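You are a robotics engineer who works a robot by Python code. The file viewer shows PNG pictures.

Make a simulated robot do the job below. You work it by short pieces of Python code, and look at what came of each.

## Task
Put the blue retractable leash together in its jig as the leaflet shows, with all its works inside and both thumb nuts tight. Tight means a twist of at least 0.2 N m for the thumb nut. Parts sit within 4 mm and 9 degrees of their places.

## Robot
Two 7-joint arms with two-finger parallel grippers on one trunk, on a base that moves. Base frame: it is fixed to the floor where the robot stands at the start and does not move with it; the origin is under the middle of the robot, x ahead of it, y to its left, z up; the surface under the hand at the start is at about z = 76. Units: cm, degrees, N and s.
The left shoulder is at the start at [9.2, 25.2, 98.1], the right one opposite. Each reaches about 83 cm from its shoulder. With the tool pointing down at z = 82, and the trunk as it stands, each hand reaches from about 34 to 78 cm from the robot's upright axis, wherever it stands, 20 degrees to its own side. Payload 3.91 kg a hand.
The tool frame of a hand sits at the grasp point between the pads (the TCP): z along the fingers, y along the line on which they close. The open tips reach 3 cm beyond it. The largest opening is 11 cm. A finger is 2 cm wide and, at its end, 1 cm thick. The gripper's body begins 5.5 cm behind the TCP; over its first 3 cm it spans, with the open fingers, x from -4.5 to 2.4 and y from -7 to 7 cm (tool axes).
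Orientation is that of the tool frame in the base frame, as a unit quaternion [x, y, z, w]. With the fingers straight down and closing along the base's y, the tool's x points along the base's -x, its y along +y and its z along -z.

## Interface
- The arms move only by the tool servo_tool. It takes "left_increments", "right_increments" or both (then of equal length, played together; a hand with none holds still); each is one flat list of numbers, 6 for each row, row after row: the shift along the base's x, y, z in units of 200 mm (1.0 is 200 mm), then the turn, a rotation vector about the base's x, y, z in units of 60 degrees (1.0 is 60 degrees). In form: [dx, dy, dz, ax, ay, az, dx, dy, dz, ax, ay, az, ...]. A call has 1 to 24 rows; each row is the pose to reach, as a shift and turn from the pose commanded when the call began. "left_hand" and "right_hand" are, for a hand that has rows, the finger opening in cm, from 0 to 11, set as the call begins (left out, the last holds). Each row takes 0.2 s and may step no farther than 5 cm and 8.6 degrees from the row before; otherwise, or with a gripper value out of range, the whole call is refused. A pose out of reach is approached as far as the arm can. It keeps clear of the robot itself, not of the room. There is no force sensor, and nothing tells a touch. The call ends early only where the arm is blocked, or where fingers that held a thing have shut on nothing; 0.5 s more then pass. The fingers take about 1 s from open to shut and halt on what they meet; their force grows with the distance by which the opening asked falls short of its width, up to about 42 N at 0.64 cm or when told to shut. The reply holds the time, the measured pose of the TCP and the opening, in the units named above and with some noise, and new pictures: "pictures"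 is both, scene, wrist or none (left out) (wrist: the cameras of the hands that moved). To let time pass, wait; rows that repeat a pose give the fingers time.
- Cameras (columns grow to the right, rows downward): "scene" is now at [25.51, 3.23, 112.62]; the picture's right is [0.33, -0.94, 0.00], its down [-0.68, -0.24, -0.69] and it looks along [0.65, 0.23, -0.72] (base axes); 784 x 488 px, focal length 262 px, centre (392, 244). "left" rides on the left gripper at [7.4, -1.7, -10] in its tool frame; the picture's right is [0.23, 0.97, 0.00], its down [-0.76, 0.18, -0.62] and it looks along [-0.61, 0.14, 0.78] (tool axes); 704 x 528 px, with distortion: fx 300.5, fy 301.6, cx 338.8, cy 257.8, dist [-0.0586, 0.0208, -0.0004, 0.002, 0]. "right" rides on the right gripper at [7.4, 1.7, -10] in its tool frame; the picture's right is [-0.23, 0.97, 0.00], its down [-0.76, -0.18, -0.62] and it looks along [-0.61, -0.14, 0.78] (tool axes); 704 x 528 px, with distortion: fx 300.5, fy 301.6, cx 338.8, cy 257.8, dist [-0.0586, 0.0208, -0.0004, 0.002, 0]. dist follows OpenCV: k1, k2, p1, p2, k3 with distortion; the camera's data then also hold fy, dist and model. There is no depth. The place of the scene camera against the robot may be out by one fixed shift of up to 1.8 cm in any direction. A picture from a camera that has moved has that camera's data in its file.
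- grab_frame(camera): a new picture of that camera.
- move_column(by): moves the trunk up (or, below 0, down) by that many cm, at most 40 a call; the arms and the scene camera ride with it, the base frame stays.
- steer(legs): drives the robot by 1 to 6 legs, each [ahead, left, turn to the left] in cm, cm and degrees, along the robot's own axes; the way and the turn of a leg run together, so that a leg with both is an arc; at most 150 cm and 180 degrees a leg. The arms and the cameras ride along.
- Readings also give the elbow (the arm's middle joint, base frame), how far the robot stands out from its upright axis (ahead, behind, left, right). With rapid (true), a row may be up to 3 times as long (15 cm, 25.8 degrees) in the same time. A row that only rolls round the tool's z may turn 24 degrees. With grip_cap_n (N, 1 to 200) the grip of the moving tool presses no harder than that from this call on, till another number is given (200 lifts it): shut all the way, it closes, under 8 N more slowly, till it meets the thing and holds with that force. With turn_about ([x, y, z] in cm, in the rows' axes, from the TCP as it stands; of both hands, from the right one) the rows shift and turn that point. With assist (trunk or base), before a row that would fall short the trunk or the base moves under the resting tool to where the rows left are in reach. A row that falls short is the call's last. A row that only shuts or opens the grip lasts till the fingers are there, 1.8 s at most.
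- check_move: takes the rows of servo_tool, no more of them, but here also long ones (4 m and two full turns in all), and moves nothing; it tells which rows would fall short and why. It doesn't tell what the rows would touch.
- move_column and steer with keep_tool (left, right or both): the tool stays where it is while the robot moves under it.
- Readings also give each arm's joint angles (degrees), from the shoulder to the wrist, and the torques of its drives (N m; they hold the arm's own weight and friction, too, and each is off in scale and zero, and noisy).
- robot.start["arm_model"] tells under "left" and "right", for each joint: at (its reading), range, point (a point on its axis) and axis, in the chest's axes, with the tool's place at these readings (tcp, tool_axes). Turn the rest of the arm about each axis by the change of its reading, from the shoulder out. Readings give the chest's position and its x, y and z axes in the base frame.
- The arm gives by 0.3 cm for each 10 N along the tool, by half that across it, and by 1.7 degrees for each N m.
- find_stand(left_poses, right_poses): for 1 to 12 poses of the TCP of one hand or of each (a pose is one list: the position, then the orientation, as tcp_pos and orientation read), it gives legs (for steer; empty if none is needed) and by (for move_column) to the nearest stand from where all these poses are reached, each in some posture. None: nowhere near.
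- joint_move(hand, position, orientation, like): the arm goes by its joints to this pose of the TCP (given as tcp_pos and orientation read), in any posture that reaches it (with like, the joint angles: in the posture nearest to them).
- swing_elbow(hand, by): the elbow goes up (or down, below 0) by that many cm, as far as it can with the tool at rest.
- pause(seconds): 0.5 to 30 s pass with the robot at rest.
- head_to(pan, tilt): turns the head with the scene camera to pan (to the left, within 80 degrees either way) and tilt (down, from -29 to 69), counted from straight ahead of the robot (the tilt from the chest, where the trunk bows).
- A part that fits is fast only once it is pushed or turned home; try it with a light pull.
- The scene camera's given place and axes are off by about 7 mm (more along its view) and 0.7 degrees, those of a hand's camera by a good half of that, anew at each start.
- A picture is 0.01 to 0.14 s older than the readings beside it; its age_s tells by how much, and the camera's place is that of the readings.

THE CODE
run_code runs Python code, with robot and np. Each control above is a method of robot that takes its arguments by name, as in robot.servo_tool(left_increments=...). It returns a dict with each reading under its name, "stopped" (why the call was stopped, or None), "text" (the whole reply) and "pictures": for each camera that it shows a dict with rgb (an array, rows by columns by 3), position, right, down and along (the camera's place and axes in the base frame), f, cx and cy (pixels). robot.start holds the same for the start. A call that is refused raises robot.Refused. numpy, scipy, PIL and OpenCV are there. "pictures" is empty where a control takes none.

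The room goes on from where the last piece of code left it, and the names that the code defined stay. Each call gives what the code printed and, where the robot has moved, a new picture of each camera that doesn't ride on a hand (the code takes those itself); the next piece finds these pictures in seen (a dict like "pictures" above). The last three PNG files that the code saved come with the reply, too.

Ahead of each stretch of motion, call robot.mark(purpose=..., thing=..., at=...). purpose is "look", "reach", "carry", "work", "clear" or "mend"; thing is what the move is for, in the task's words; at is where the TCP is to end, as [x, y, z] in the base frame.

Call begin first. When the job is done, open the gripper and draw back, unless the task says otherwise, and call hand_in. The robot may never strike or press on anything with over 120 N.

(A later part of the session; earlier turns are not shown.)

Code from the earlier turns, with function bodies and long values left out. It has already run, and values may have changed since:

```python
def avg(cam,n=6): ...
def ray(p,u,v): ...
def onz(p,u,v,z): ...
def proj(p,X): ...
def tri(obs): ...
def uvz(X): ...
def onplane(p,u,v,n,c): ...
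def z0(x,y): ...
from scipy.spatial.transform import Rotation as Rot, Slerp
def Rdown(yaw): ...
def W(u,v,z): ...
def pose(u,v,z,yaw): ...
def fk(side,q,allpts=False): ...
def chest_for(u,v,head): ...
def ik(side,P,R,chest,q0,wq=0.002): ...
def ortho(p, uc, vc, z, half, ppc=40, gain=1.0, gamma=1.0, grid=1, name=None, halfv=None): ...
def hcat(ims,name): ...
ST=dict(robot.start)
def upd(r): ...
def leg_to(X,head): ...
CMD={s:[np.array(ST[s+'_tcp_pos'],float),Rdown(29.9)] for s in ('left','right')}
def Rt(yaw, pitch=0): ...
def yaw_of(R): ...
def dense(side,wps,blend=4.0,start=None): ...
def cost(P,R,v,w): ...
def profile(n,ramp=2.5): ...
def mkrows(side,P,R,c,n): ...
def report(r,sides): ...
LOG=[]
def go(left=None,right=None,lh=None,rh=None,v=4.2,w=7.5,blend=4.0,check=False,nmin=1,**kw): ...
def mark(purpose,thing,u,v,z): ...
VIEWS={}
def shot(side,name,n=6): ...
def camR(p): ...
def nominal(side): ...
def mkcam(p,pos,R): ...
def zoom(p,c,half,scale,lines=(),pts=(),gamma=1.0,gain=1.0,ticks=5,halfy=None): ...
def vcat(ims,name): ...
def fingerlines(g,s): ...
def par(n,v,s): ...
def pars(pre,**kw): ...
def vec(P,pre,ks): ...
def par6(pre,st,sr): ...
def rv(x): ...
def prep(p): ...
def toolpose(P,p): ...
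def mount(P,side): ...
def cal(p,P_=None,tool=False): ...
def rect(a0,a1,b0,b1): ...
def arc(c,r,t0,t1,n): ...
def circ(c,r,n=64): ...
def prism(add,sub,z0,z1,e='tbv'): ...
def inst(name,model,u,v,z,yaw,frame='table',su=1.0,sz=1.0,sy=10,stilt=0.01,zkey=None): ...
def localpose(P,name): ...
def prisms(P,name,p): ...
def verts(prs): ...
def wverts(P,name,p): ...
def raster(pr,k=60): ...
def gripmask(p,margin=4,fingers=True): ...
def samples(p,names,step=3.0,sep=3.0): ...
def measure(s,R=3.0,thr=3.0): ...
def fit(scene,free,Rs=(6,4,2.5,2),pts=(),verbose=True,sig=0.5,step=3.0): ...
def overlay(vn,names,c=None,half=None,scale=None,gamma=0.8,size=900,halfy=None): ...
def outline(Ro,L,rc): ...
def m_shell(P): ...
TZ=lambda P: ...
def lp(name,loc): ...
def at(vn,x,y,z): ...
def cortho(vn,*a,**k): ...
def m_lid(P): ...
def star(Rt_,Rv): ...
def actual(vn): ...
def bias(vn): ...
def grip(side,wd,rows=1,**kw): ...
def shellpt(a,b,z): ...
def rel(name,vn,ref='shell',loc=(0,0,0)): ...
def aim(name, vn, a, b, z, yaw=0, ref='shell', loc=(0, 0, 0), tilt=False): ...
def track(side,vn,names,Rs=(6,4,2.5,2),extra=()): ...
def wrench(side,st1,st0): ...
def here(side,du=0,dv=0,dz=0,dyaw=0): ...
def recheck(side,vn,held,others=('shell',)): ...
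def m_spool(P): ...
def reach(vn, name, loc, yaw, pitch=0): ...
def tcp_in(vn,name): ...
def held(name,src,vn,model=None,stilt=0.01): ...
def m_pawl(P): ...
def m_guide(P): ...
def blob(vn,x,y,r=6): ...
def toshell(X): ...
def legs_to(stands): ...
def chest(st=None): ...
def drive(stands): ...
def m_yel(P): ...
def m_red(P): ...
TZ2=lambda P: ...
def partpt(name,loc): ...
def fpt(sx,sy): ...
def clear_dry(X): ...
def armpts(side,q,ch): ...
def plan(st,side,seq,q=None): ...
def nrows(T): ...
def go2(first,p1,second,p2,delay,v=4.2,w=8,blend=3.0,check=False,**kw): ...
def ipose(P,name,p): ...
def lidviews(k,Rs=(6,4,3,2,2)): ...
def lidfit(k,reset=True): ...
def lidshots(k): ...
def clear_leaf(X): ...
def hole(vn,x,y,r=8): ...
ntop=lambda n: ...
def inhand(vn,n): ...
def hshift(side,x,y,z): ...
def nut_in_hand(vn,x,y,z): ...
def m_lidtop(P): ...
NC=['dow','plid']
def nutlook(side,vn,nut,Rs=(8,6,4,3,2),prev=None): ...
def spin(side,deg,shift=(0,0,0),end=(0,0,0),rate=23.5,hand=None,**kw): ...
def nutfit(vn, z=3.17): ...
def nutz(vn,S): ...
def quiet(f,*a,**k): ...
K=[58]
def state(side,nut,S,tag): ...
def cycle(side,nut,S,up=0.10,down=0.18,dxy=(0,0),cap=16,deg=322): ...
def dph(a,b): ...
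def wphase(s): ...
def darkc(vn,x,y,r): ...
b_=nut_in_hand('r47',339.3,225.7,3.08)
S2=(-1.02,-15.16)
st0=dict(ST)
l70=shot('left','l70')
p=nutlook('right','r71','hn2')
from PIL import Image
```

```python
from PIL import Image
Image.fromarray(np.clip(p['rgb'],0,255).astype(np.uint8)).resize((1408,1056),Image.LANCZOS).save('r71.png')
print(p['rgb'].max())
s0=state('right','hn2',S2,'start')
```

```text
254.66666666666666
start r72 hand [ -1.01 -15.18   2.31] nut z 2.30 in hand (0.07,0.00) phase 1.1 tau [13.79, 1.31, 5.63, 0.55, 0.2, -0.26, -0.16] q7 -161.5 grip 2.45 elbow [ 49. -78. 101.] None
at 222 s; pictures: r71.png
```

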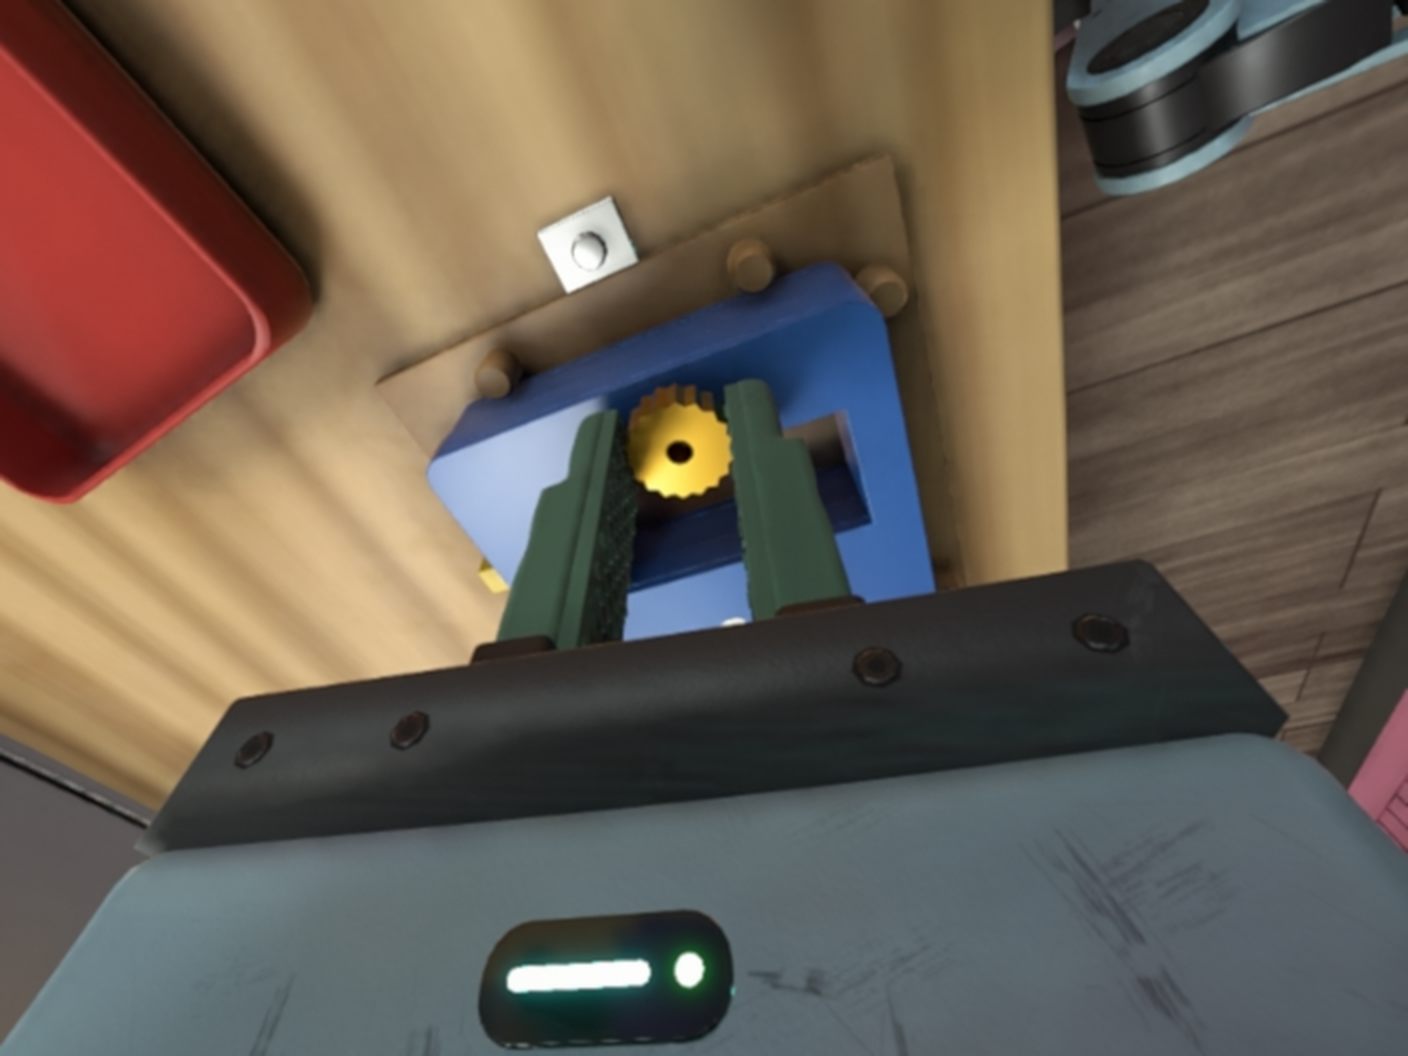

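```python
mark('work','screw down the thumb nut on the handle stud',*shellpt(-1,-15.16,4.9))
r=quiet(spin,'right',-322); print(r['stopped'])
s1=state('right','hn2',S2,'turned'); print('dph',dph(s0,s1))
print('wrench',wrench('right',ST,st0).round(2), 'bias', bias(s1['vn']))
def savev(vn,name=None,box=None,scale=2):
    im=Image.fromarray(np.clip(VIEWS[vn]['rgb'],0,255).astype(np.uint8))
    if box: im=im.crop(box)
    im=im.resize((im.width*scale,im.height*scale),Image.LANCZOS); im.save(name or vn+'.png'); return im
savev(s1['vn'])
```

```text
None
turned r73 hand [ -1.01 -15.16   2.2 ] nut z 2.21 in hand (0.07,0.00) phase 9.7 tau [14.5, 1.46, 5.67, -0.85, 0.27, -0.11, -0.17] q7 157.2 grip 2.45 elbow [ 47. -77. 109.] None
dph 8.556056840970548
wrench [-3.9  -0.82  4.64  0.16 -0.8   0.03] bias (array([0.15, 0.41, 0.43]), array([-0.44,  0.04, -0.12]))
at 226 s; pictures: scene, r73.png
```

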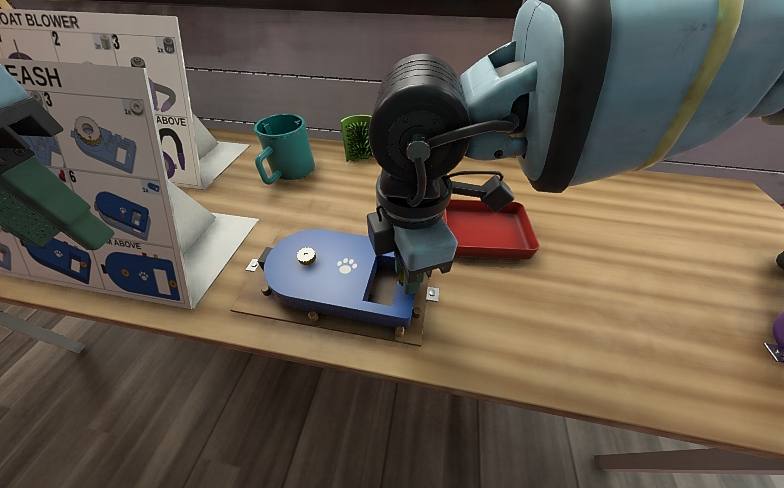

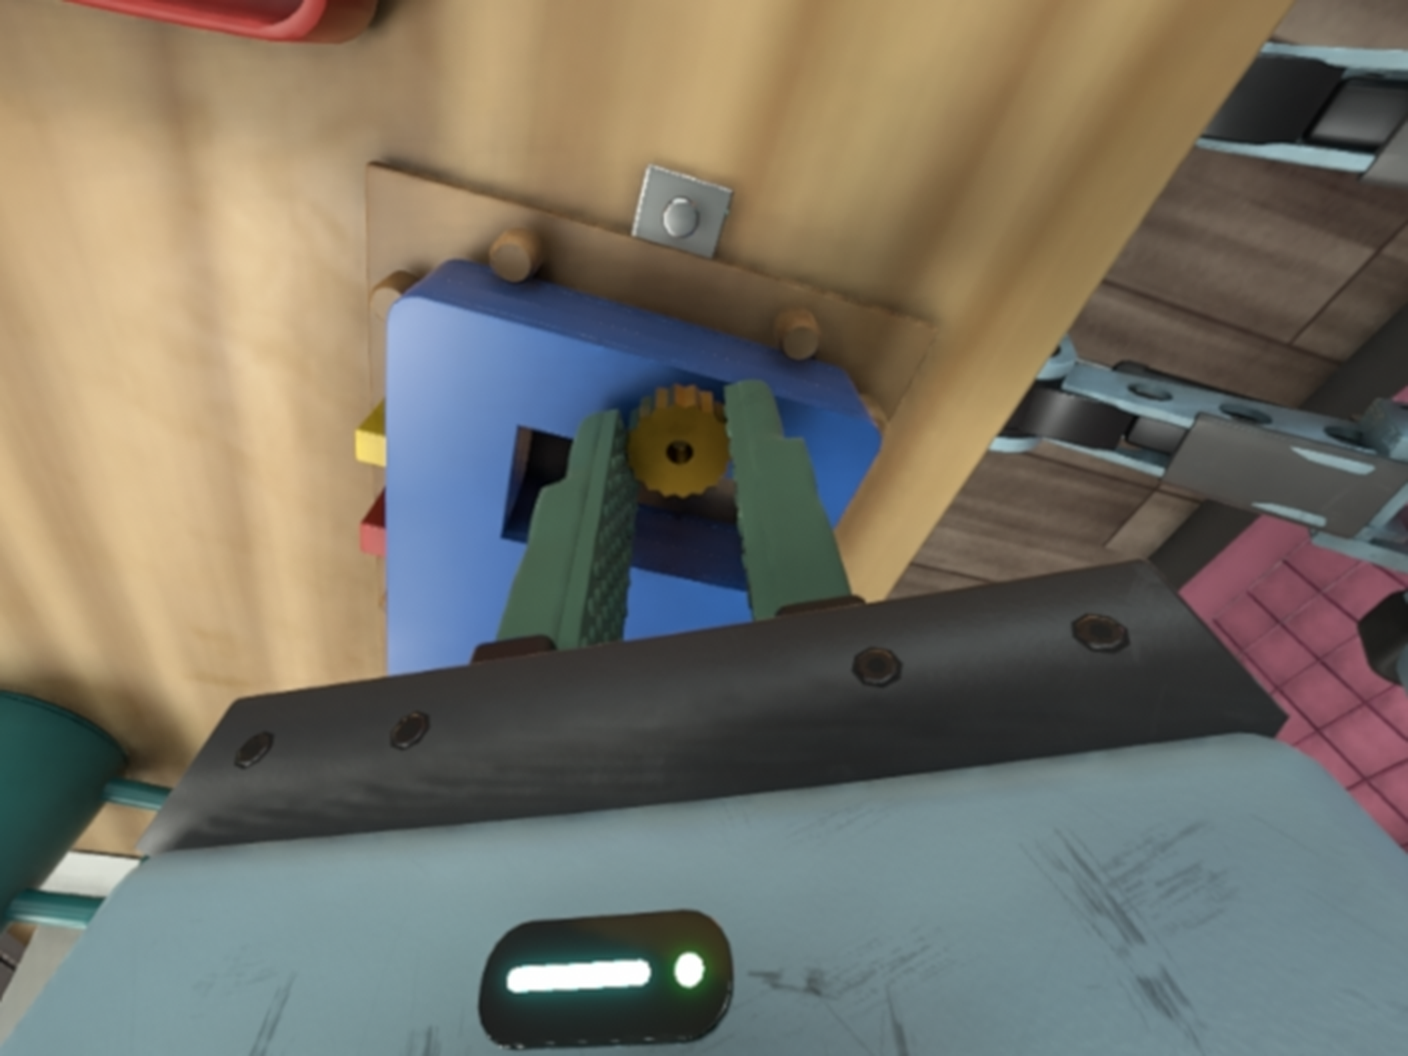

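```python
a,b=cycle('right','hn2',S2,up=0.19,down=0.18,cap=16); print('dph',dph(a,b),'wphase',wphase(s1),wphase(a),wphase(b))
print('bias',bias(a['vn']),bias(b['vn']))
def strip(vns,name,box=(280,165,400,275),scale=4):
    ims=[Image.fromarray(np.clip(VIEWS[v]['rgb'],0,255).astype(np.uint8)).crop(box) for v in vns]
    ims=[np.array(i.resize((i.width*scale,i.height*scale),Image.LANCZOS)) for i in ims]
    Image.fromarray(np.hstack(ims)).save(name)
strip([s0['vn'],s1['vn'],a['vn'],b['vn']],'strip.png')
```

```text
open  r74 hand [ -0.99 -15.23   2.17] nut z 2.21 in hand (0.14,0.01) phase -0.8 tau [15.86, 1.31, 7.61, 0.34, 0.08, -0.01, -0.19] q7 -161.9 grip 3.37 elbow [ 49. -78. 101.] None
turned r75 hand [ -1.   -15.18   2.  ] nut z 2.12 in hand (0.16,-0.01) phase -5.3 tau [16.07, 2.4, 6.77, -0.64, 0.17, -0.04, -0.12] q7 157.3 grip 2.45 elbow [ 48. -78. 109.] None
dph -4.502000657135756 wphase 7.561089636638272 18.913894146288726 12.371101024931292
bias (array([0.18, 0.33, 0.21]), array([-0.47,  0.51, -0.25])) (array([0.17, 0.39, 0.22]), array([-0.54,  0.17, -0.29]))
at 234 s; pictures: scene, strip.png
```

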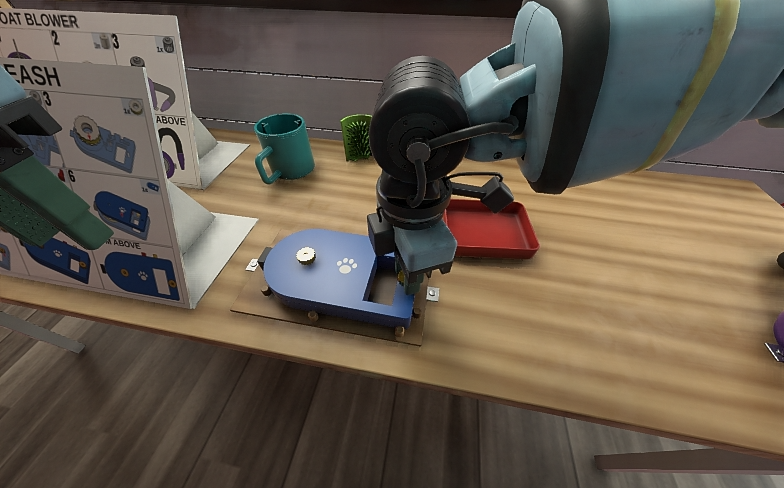

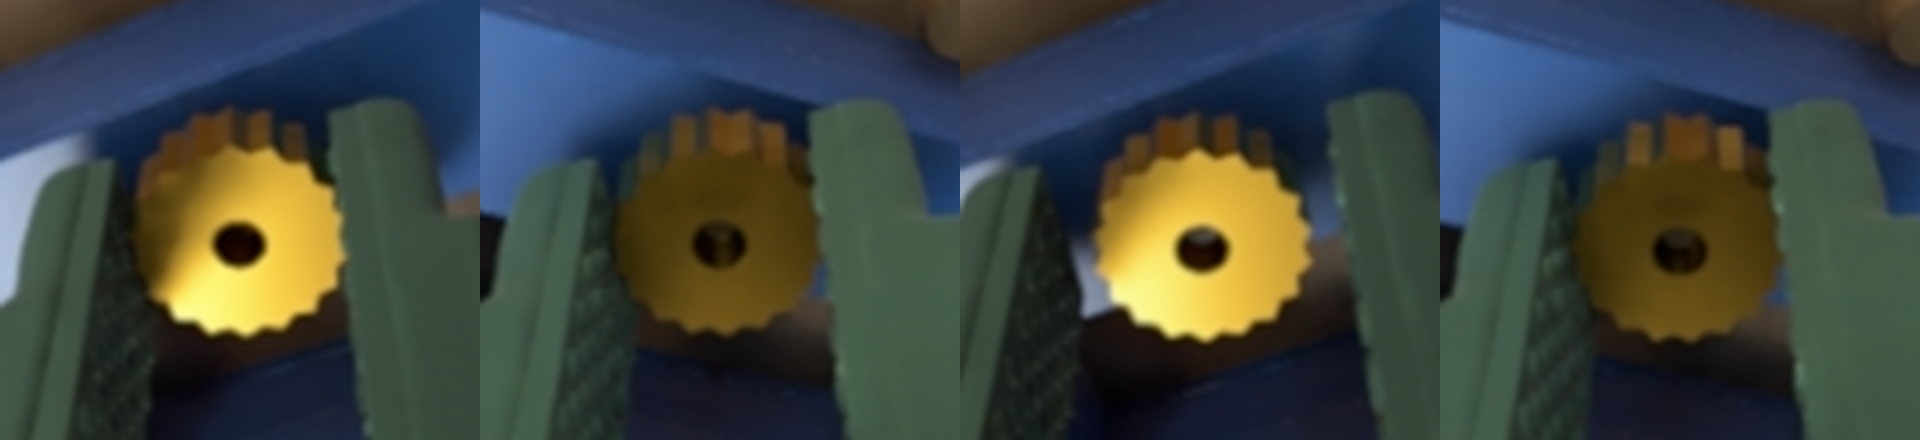

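```python
vs=[]
for i in range(2):
    a,b=cycle('right','hn2',S2,up=0.11,down=0.18,cap=16); print('dph',dph(a,b),'wphase',wphase(a),wphase(b))
    vs+= [a['vn'],b['vn']]
    if a['z']-b['z']<0.05 or b['tau']>-0.05: print('stop early'); break
strip(vs,'strip.png')
```

```text
open  r76 hand [ -1.06 -15.14   2.02] nut z 2.10 in hand (0.09,-0.08) phase 1.4 tau [16.29, 2.0, 7.67, 0.82, 0.19, -0.02, -0.15] q7 -161.6 grip 3.38 elbow [ 49. -78. 101.] None
turned r77 hand [ -1.01 -15.15   1.91] nut z 2.03 in hand (0.14,-0.01) phase -7.8 tau [16.18, 2.57, 7.17, -0.88, 0.17, -0.04, -0.16] q7 157.8 grip 2.49 elbow [ 48. -77. 109.] None
dph -9.192130140781735 wphase 1.062818707420675 9.811984945092675
open  r78 hand [ -0.99 -15.22   1.99] nut z 1.97 in hand (0.10,0.02) phase -1.2 tau [15.8, 2.14, 7.97, 0.44, 0.15, -0.14, -0.22] q7 -161.8 grip 3.38 elbow [ 49. -78. 101.] None
turned r79 hand [ -1.   -15.17   1.9 ] nut z 1.90 in hand (0.08,-0.01) phase 8.2 tau [15.1, 1.6, 5.85, -0.47, 0.29, -0.12, -0.14] q7 158.2 grip 2.51 elbow [ 48. -78. 108.] None
dph 9.44723132945376 wphase 18.555777816291695 5.793993451868857
at 251 s; pictures: scene, strip.png
```

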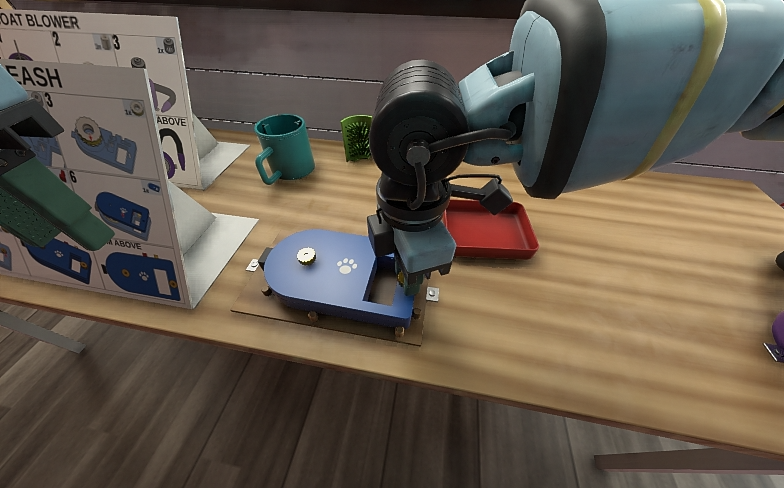

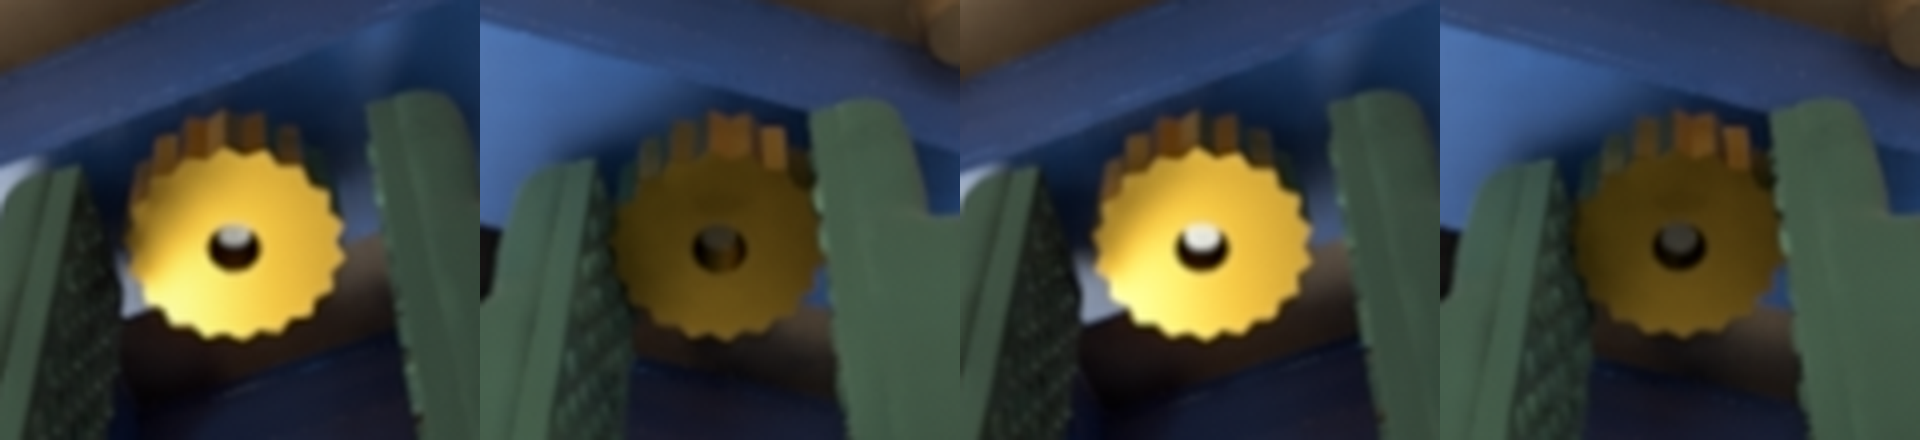

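```python
r=quiet(spin,'right',322,shift=(0,0,0.11),hand=3.4); a=state('right','hn2',S2,'open '); assert not r['stopped']
r=quiet(spin,'right',-220,shift=(0,0,-0.15),hand=0,grip_cap_n=30); b=state('right','hn2',S2,'turned'); print(r['stopped'])
print('dph',dph(a,b),'wphase',wphase(a),wphase(b),'bias',bias(a['vn']),bias(b['vn']))
strip([a['vn'],b['vn']],'strip.png'); savev(b['vn'])
```

```text
open  r80 hand [ -1.04 -15.17   1.93] nut z 1.87 in hand (0.03,-0.03) phase -4.0 tau [15.76, 1.9, 7.75, 0.32, 0.21, -0.11, -0.19] q7 -161.8 grip 3.39 elbow [ 49. -78. 101.] None
turned r81 hand [ -0.99 -15.14   1.76] nut z 1.83 in hand (0.15,-0.01) phase 4.0 tau [15.78, 1.8, 7.5, -0.25, 0.3, 0.13, -0.23] q7 57.8 grip 2.44 elbow [ 49. -78. 105.] None
None
dph 8.067719712029444 wphase 15.74350430577016 3.7027205928478395 bias (array([0.13, 0.39, 0.18]), array([-0.41,  0.5 , -0.22])) (array([0.17, 0.43, 0.16]), array([-0.03,  0.1 , -0.33]))
at 259 s; pictures: scene, strip.png, r81.png
```

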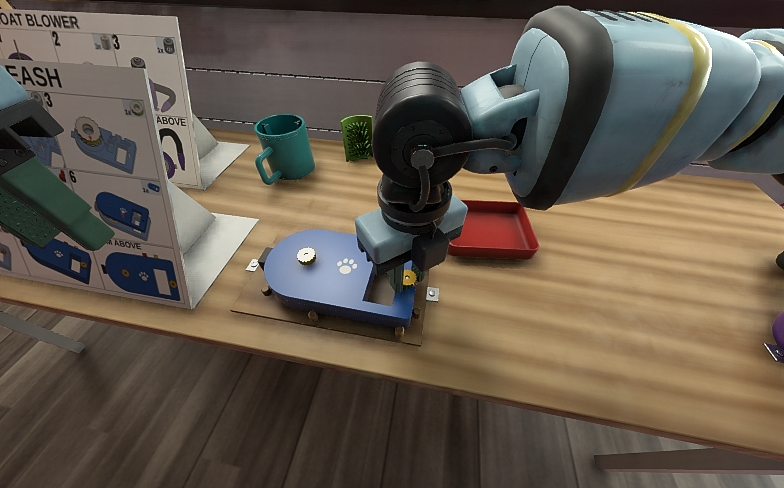

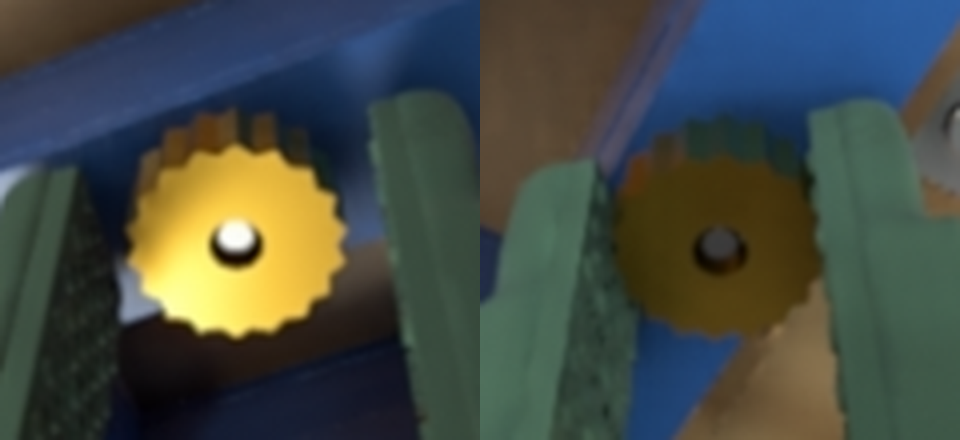

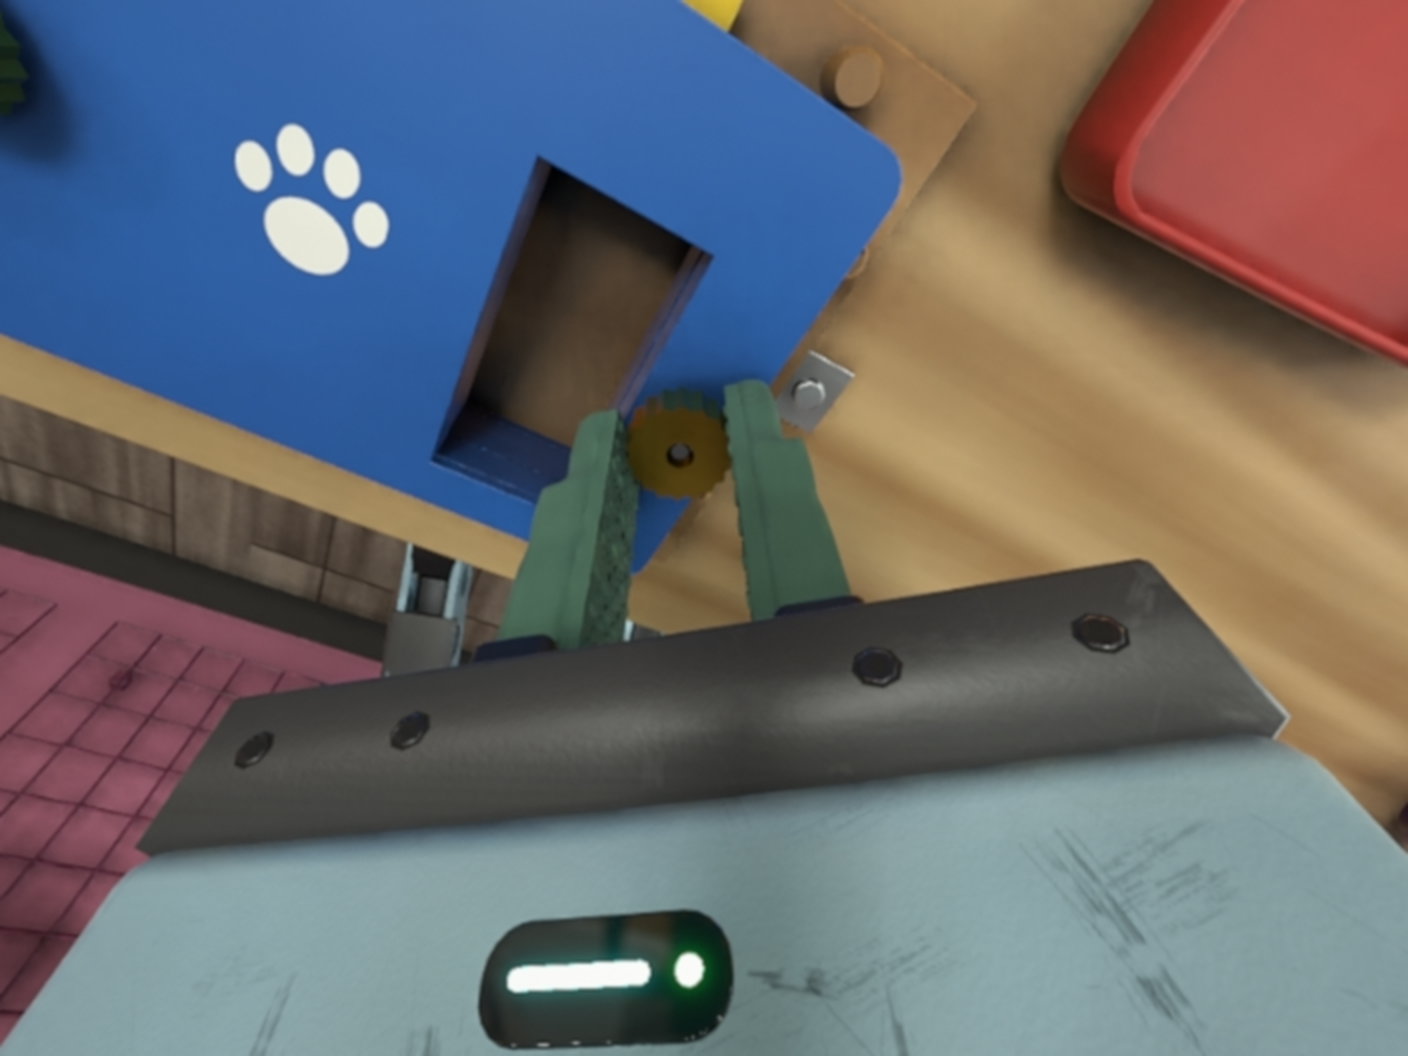

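```python
r=quiet(spin,'right',-102); c=state('right','hn2',S2,'turned'); print(r['stopped'])
print('dph',dph(b,c),'wphase',wphase(b),wphase(c),'bias',bias(c['vn']))
strip([b['vn'],c['vn']],'strip.png')
```

```text
turned r82 hand [ -1.01 -15.16   1.75] nut z 1.86 in hand (0.13,-0.01) phase 3.5 tau [16.26, 2.48, 7.35, -0.7, 0.07, 0.04, 0.01] q7 158.0 grip 2.49 elbow [ 48. -78. 107.] None
None
dph -0.5633291872448289 wphase 3.7027205928478395 1.3807314524420775 bias (array([0.17, 0.41, 0.15]), array([-0.6 ,  0.37, -0.09]))
at 261 s; pictures: scene, strip.png
```

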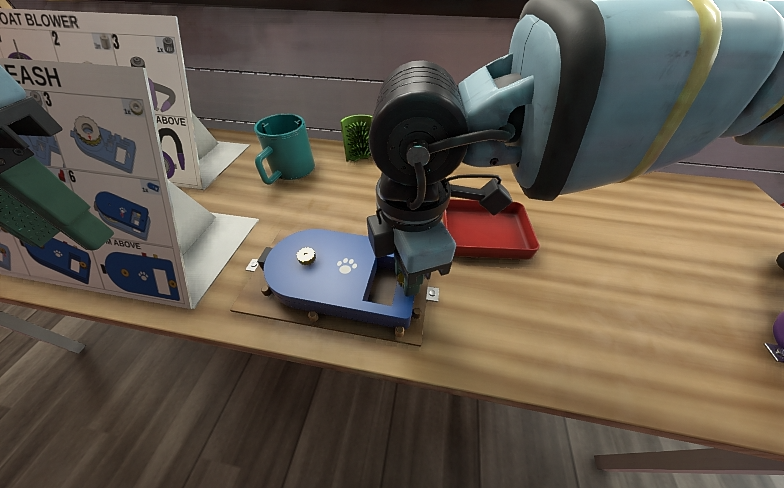

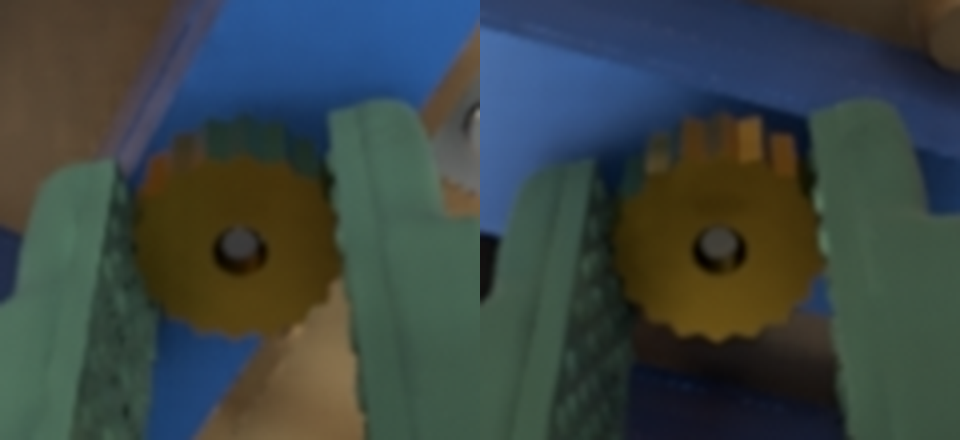

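```python
r=quiet(spin,'right',110,shift=(0,0,0.05),hand=3.4); a=state('right','hn2',S2,'open '); assert not r['stopped']
r=quiet(spin,'right',-70,shift=(0,0,-0.03),hand=0,grip_cap_n=30); b=state('right','hn2',S2,'turned'); print(r['stopped'])
print('dph',dph(a,b),'wphase',wphase(c),wphase(a),wphase(b),'bias',bias(a['vn']),bias(b['vn']))
strip([c['vn'],a['vn'],b['vn']],'strip.png')
```

```text
open  r83 hand [ -0.9  -15.15   1.86] nut z 1.83 in hand (0.14,-0.08) phase -5.4 tau [16.07, 1.33, 7.57, 0.07, 0.05, -0.18, -0.14] q7 49.7 grip 3.39 elbow [ 49. -78. 105.] None
turned r84 hand [ -1.   -15.16   1.77] nut z 1.86 in hand (0.14,-0.02) phase 3.8 tau [16.24, 2.33, 7.22, -0.62, 0.22, -0.13, 0.07] q7 118.8 grip 2.47 elbow [ 48. -78. 107.] None
None
dph 9.132669744490943 wphase 1.3807314524420775 2.254747864794865 1.6328824799944925 bias (array([0.24, 0.42, 0.21]), array([-0.17, -0.12, -0.37])) (array([0.16, 0.41, 0.15]), array([-0.3 , -0.03, -0.13]))
at 265 s; pictures: scene, strip.png
```

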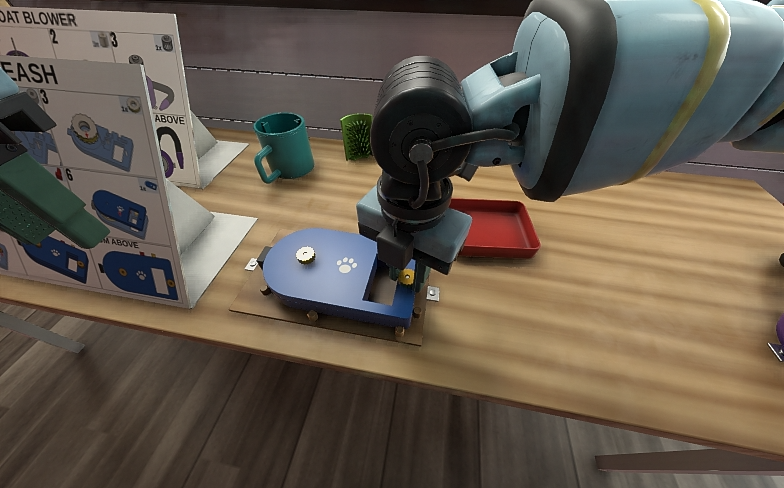

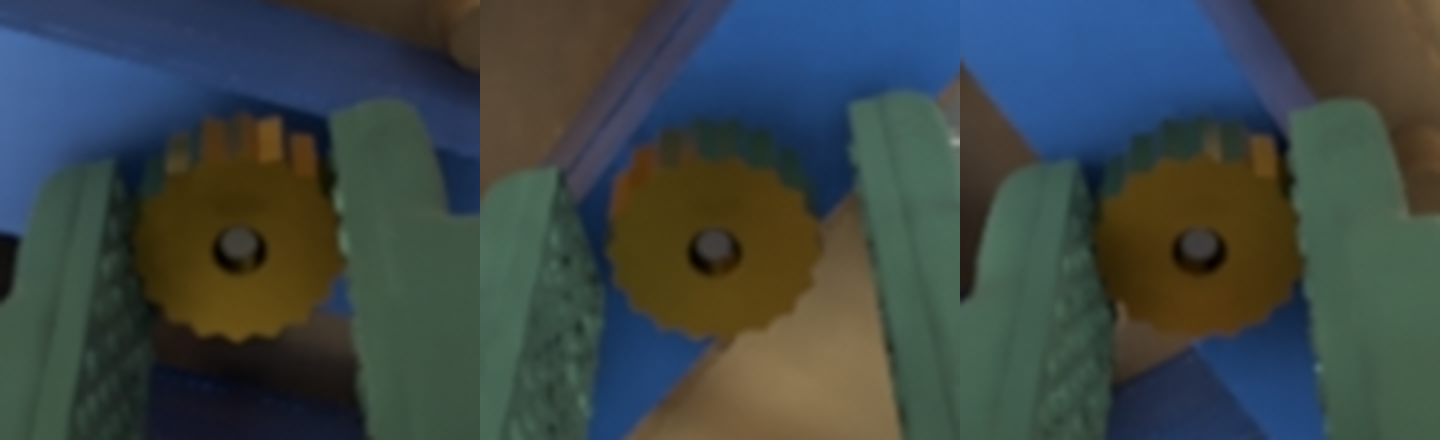

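```python
r=quiet(spin,'right',-27,hand=0,grip_cap_n=39); c=state('right','hn2',S2,'turned'); print(r['stopped'])
print('dph',dph(b,c),'wphase',wphase(b),wphase(c),'bias',bias(c['vn']))
g=robot.grab_frame(camera='right'); print([k for k in g.keys()])
if 'right_joint torques' in g:
    print([robot.grab_frame(camera='right')['right_joint torques'][6] for i in range(8)])
strip([b['vn'],c['vn']],'strip.png')
```

```text
turned r85 hand [ -0.99 -15.15   1.77] nut z 1.85 in hand (0.12,-0.01) phase 1.1 tau [16.26, 2.0, 6.97, -0.9, 0.29, -0.08, 0.06] q7 145.4 grip 2.48 elbow [ 48. -78. 107.] None
None
dph -2.662103111814961 wphase 1.6328824799944925 12.361838717122907 bias (array([0.17, 0.41, 0.15]), array([-0.33,  0.1 ,  0.26]))
['stopped', 'text', 'taken', 'pictures']
at 266 s; pictures: scene, strip.png
```

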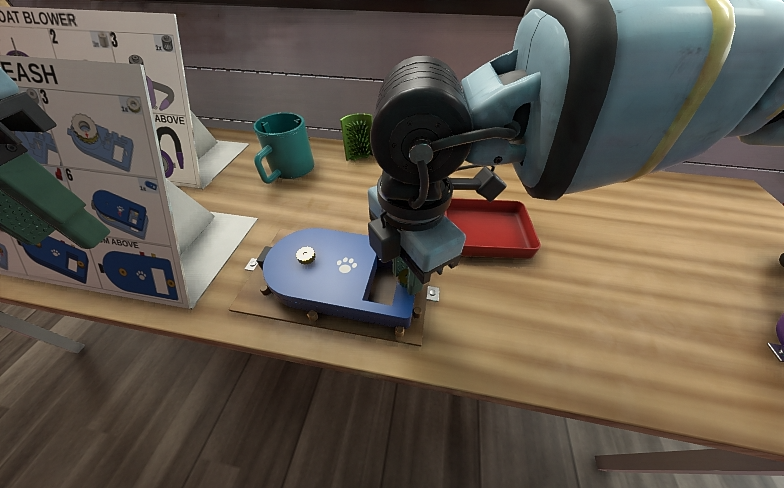

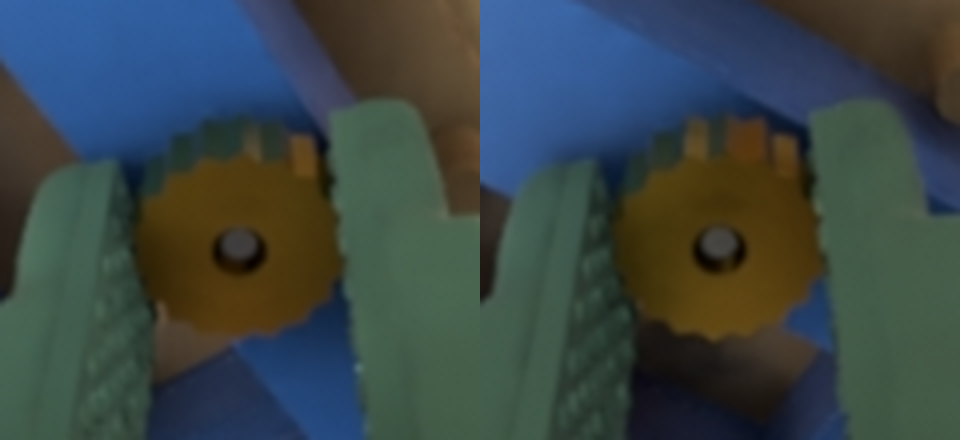

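```python
for st,cm in LOG[-40:]:
    try:
        e=(Rot.from_quat(st['right_orientation'])*cm['right'][1].inv()).as_rotvec(degrees=True)
        el=(Rot.from_quat(st['left_orientation'])*cm['left'][1].inv()).as_rotvec(degrees=True)
        tk=[k for k in st if 'time' in k][0]
        print(st[tk],'R q7 %.1f tau7 %.2f grip %.2f ez %.2f'%(st['right_joint angles'][6],st['right_joint torques'][6],st['right_grip_width'],e[2]),'| L q7 %.1f tau7 %.2f grip %.2f ez %.2f'%(st['left_joint angles'][6],st['left_joint torques'][6],st['left_grip_width'],el[2]))
    except Exception as ex: print('err',ex)
print(ST['text'])
```

```text
145.1 R q7 -125.0 tau7 -0.15 grip 4.03 ez -0.38 | L q7 -80.4 tau7 -0.04 grip 3.95 ez -0.27
146.9 R q7 -125.5 tau7 -0.21 grip 4.03 ez -0.60 | L q7 -79.6 tau7 -0.14 grip 3.95 ez -0.02
147.5 R q7 -125.4 tau7 -0.19 grip 4.03 ez -0.60 | L q7 -79.4 tau7 -0.11 grip 3.95 ez -0.02
152.6 R q7 -142.6 tau7 -0.21 grip 2.45 ez -0.45 | L q7 81.7 tau7 -0.22 grip 2.46 ez -0.25
167.7 R q7 -142.6 tau7 -0.18 grip 2.45 ez -0.39 | L q7 155.5 tau7 -0.08 grip 2.46 ez -0.54
169.2 R q7 -142.6 tau7 -0.17 grip 2.45 ez -0.39 | L q7 156.4 tau7 -0.11 grip 2.46 ez -0.48
170.5 R q7 -142.6 tau7 -0.18 grip 2.45 ez -0.39 | L q7 156.8 tau7 -0.12 grip 2.46 ez -0.48
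171.2 R q7 -142.6 tau7 -0.19 grip 2.45 ez -0.39 | L q7 156.7 tau7 -0.23 grip 2.46 ez -0.48
173.6 R q7 -142.6 tau7 -0.17 grip 2.45 ez -0.39 | L q7 -21.6 tau7 -0.14 grip 2.46 ez -0.38
175.5 R q7 -142.6 tau7 -0.19 grip 2.45 ez -0.39 | L q7 -160.9 tau7 -0.20 grip 2.46 ez -0.31
176.1 R q7 -142.6 tau7 -0.18 grip 2.45 ez -0.39 | L q7 -161.0 tau7 -0.12 grip 3.35 ez -0.42
179.7 R q7 -142.6 tau7 -0.19 grip 2.45 ez -0.39 | L q7 159.1 tau7 -0.21 grip 3.35 ez -0.32
183.9 R q7 -142.6 tau7 -0.19 grip 2.45 ez -0.39 | L q7 -160.9 tau7 -0.26 grip 2.48 ez -0.42
188.1 R q7 -142.6 tau7 -0.18 grip 2.45 ez -0.39 | L q7 159.1 tau7 -0.08 grip 3.36 ez -0.41
192.5 R q7 -142.6 tau7 -0.19 grip 2.45 ez -0.39 | L q7 -161.0 tau7 -0.13 grip 2.45 ez -0.53
196.5 R q7 -142.6 tau7 -0.19 grip 2.45 ez -0.39 | L q7 159.2 tau7 -0.20 grip 3.37 ez -0.16
201.0 R q7 -142.6 tau7 -0.19 grip 2.45 ez -0.39 | L q7 -160.9 tau7 -0.26 grip 2.49 ez -0.53
205.3 R q7 -142.6 tau7 -0.18 grip 2.45 ez -0.39 | L q7 159.2 tau7 -0.19 grip 3.38 ez -0.32
209.5 R q7 -142.6 tau7 -0.15 grip 2.45 ez -0.39 | L q7 -160.8 tau7 -0.36 grip 2.53 ez -0.28
211.4 R q7 -142.6 tau7 -0.19 grip 2.45 ez -0.39 | L q7 -85.5 tau7 -0.18 grip 3.41 ez -0.11
213.1 R q7 -142.6 tau7 -0.20 grip 2.45 ez -0.39 | L q7 -115.9 tau7 -0.19 grip 2.47 ez -0.49
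214.5 R q7 -142.6 tau7 -0.21 grip 2.45 ez -0.39 | L q7 -160.6 tau7 -0.54 grip 2.47 ez -0.31
215.3 R q7 -142.6 tau7 -0.19 grip 2.45 ez -0.39 | L q7 -167.4 tau7 -0.49 grip 2.51 ez -0.20
215.8 R q7 -142.6 tau7 -0.20 grip 2.45 ez -0.39 | L q7 -167.7 tau7 -0.23 grip 3.80 ez -0.20
218.8 R q7 -162.2 tau7 -0.17 grip 2.45 ez -0.51 | L q7 -118.0 tau7 -0.16 grip 3.80 ez -0.39
220.3 R q7 -161.6 tau7 -0.19 grip 2.45 ez -0.59 | L q7 -118.0 tau7 -0.14 grip 3.80 ez -0.39
222.2 R q7 -161.5 tau7 -0.16 grip 2.45 ez -0.51 | L q7 -118.0 tau7 -0.08 grip 3.80 ez -0.39
225.8 R q7 157.2 tau7 -0.17 grip 2.45 ez -0.32 | L q7 -118.0 tau7 -0.15 grip 3.80 ez -0.39
229.8 R q7 -161.9 tau7 -0.19 grip 3.37 ez -0.11 | L q7 -118.0 tau7 -0.12 grip 3.80 ez -0.39
234.2 R q7 157.3 tau7 -0.12 grip 2.45 ez -0.43 | L q7 -118.0 tau7 -0.13 grip 3.80 ez -0.39
238.3 R q7 -161.6 tau7 -0.15 grip 3.38 ez -0.34 | L q7 -118.0 tau7 -0.12 grip 3.80 ez -0.39
242.6 R q7 157.8 tau7 -0.16 grip 2.49 ez -0.43 | L q7 -118.0 tau7 -0.12 grip 3.80 ez -0.39
246.6 R q7 -161.8 tau7 -0.22 grip 3.38 ez -0.18 | L q7 -118.0 tau7 -0.14 grip 3.80 ez -0.39
251.2 R q7 158.2 tau7 -0.14 grip 2.51 ez -0.58 | L q7 -118.0 tau7 -0.15 grip 3.80 ez -0.39
255.5 R q7 -161.8 tau7 -0.19 grip 3.39 ez -0.11 | L q7 -118.0 tau7 -0.13 grip 3.80 ez -0.39
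259.4 R q7 57.8 tau7 -0.23 grip 2.44 ez -0.27 | L q7 -118.1 tau7 -0.16 grip 3.80 ez -0.39
261.1 R q7 158.0 tau7 0.01 grip 2.49 ez -0.22 | L q7 -118.0 tau7 -0.15 grip 3.80 ez -0.39
263.1 R q7 49.7 tau7 -0.14 grip 3.39 ez -0.31 | L q7 -118.1 tau7 -0.16 grip 3.80 ez -0.39
265.2 R q7 118.8 tau7 0.07 grip 2.47 ez -0.21 | L q7 -118.0 tau7 -0.16 grip 3.80 ez -0.39
266.3 R q7 145.4 tau7 0.06 grip 2.48 ez -0.20 | L q7 -118.0 tau7 -0.14 grip 3.80 ez -0.39
time_s: 266.3
left_tcp_pos: [42.01, -7.47, 98.04]
left_orientation: [-0.191, 0.982, 0.002, -0.002]
left_grip_width: 3.8
left_joint angles: [153.4, 57.5, -84.4, 120.7, -62.6, 106.2, -118.0]
left_joint torques: [14.37, -3.34, 5.13, -2.64, -0.04, -0.06, -0.14]
left_elbow: [17.86, 8.92, 107.14]
right_tcp_pos: [59.66, -30.88, 83.21]
right_orientation: [0.962, -0.274, 0.001, 0.002]
right_grip_width: 2.48
right_joint angles: [144.4, 18.7, -101.7, 107.6, -75.8, 79.8, 145.4]
right_joint torques: [16.26, 2.0, 6.97, -0.9, 0.29, -0.08, 0.06]
right_elbow: [69.3, -59.77, 107.0]
right joints allow a turn about the tool's z of: [40.0, -320.0]
trunk travel left (down, up): [-24.1, 27.3]
robot x, y, heading: [18.18, -48.8, 27.9]
stands out: [51.5, 32.2, 58.3, 39.2]
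chest position: [24.79, -45.71, 99.02]
chest axes: [[0.7075, 0.3732, -0.6002], [-0.4665, 0.8845, 0.0], [0.5309, 0.28, 0.7999]]
head pan, tilt: [-0.1, 49.9]
at 266 s; pictures: none, as the robot has not moved
```

```python
import cv2
def crop(vn,s=10):
    im=VIEWS[vn]['rgb'][190:260,305:375]
    im=np.clip((im/255)**0.6*255*1.25,0,255).astype(np.uint8)
    return cv2.resize(im,None,fx=s,fy=s,interpolation=cv2.INTER_CUBIC)
Image.fromarray(np.vstack([np.hstack([crop(v,8) for v in ['r79','r81','r82']]),np.hstack([crop(v,8) for v in ['r83','r84','r85']])])).save('cmp.png')
```

```text
at 266 s; pictures: cmp.png
```

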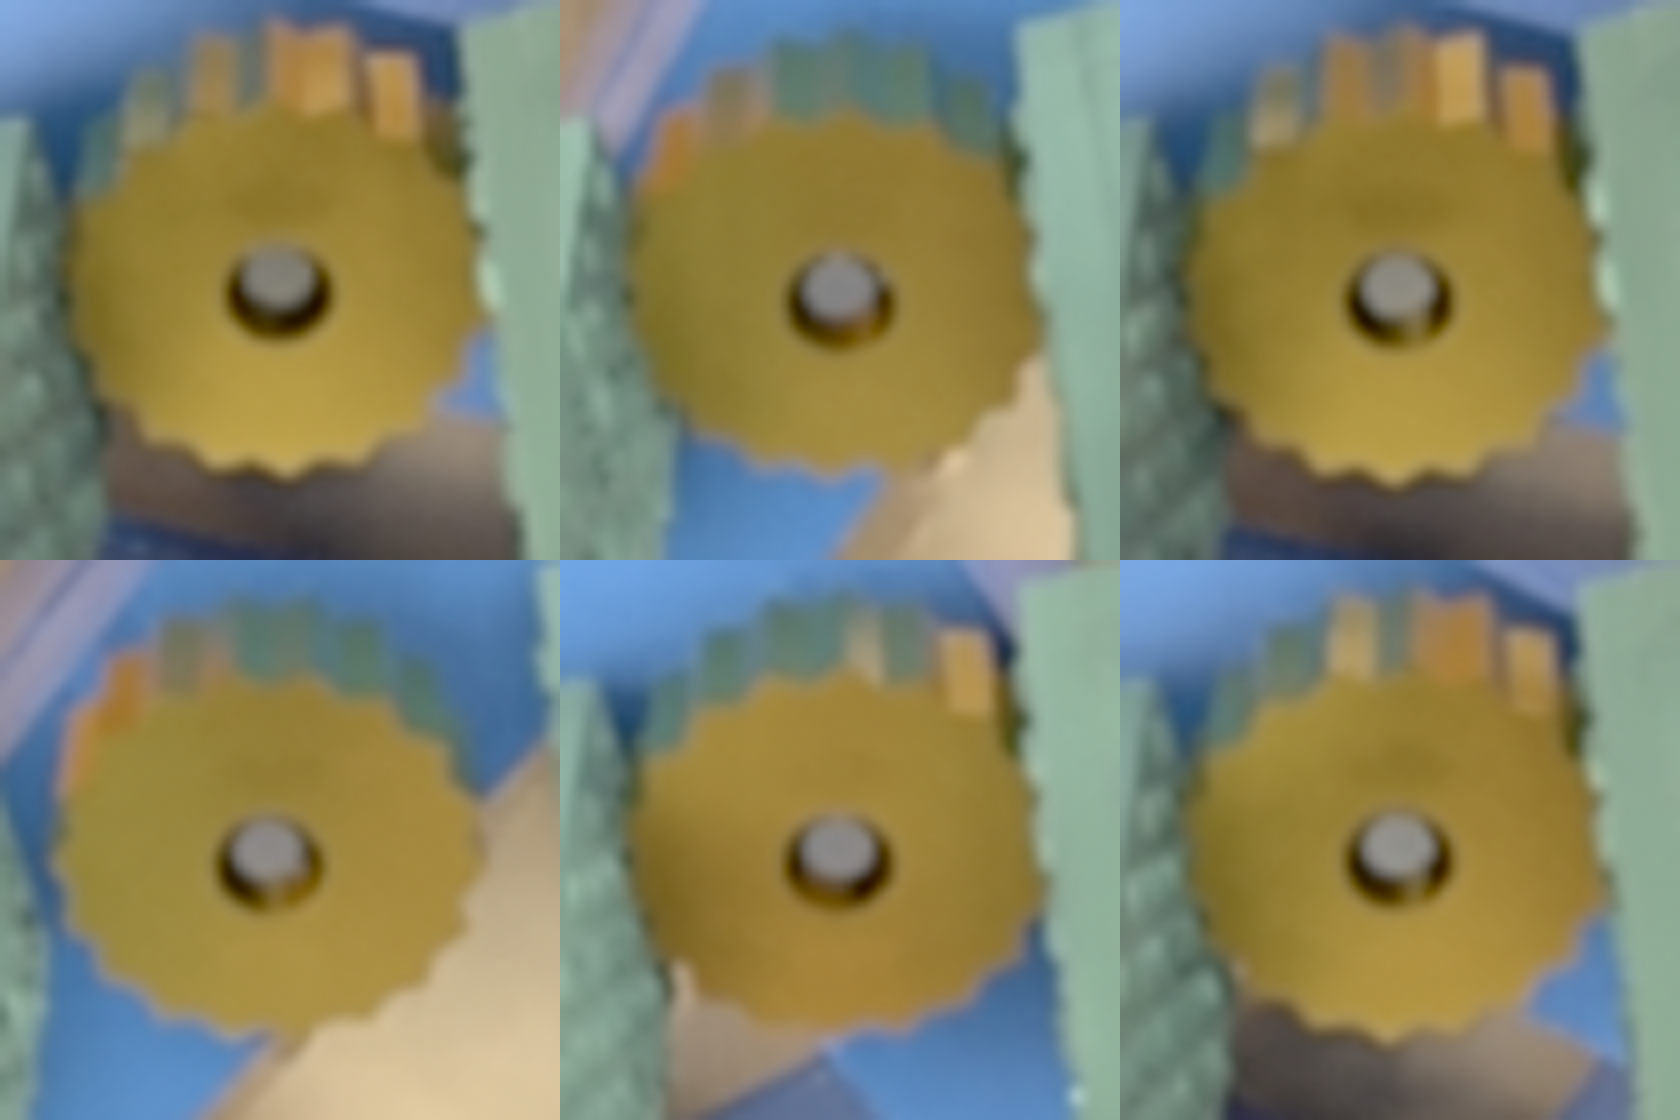

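```python
r=quiet(spin,'right',-12); d=state('right','hn2',S2,'turned'); print(r['stopped'])
print('dph',dph(c,d),'wphase',wphase(c),wphase(d),'bias',bias(d['vn']))
Image.fromarray(np.hstack([crop(v,8) for v in [c['vn'],d['vn']]])).save('cmp.png')
```

```text
turned r86 hand [ -1.01 -15.15   1.78] nut z 1.86 in hand (0.10,-0.02) phase -5.6 tau [15.3, 2.86, 7.52, -0.7, 0.22, -0.08, 0.14] q7 156.7 grip 2.43 elbow [ 48. -78. 107.] None
None
dph -6.716136922266884 wphase 12.361838717122907 13.82395487752288 bias (array([0.16, 0.43, 0.16]), array([-0.64,  0.29,  0.44]))
at 267 s; pictures: scene, cmp.png
```

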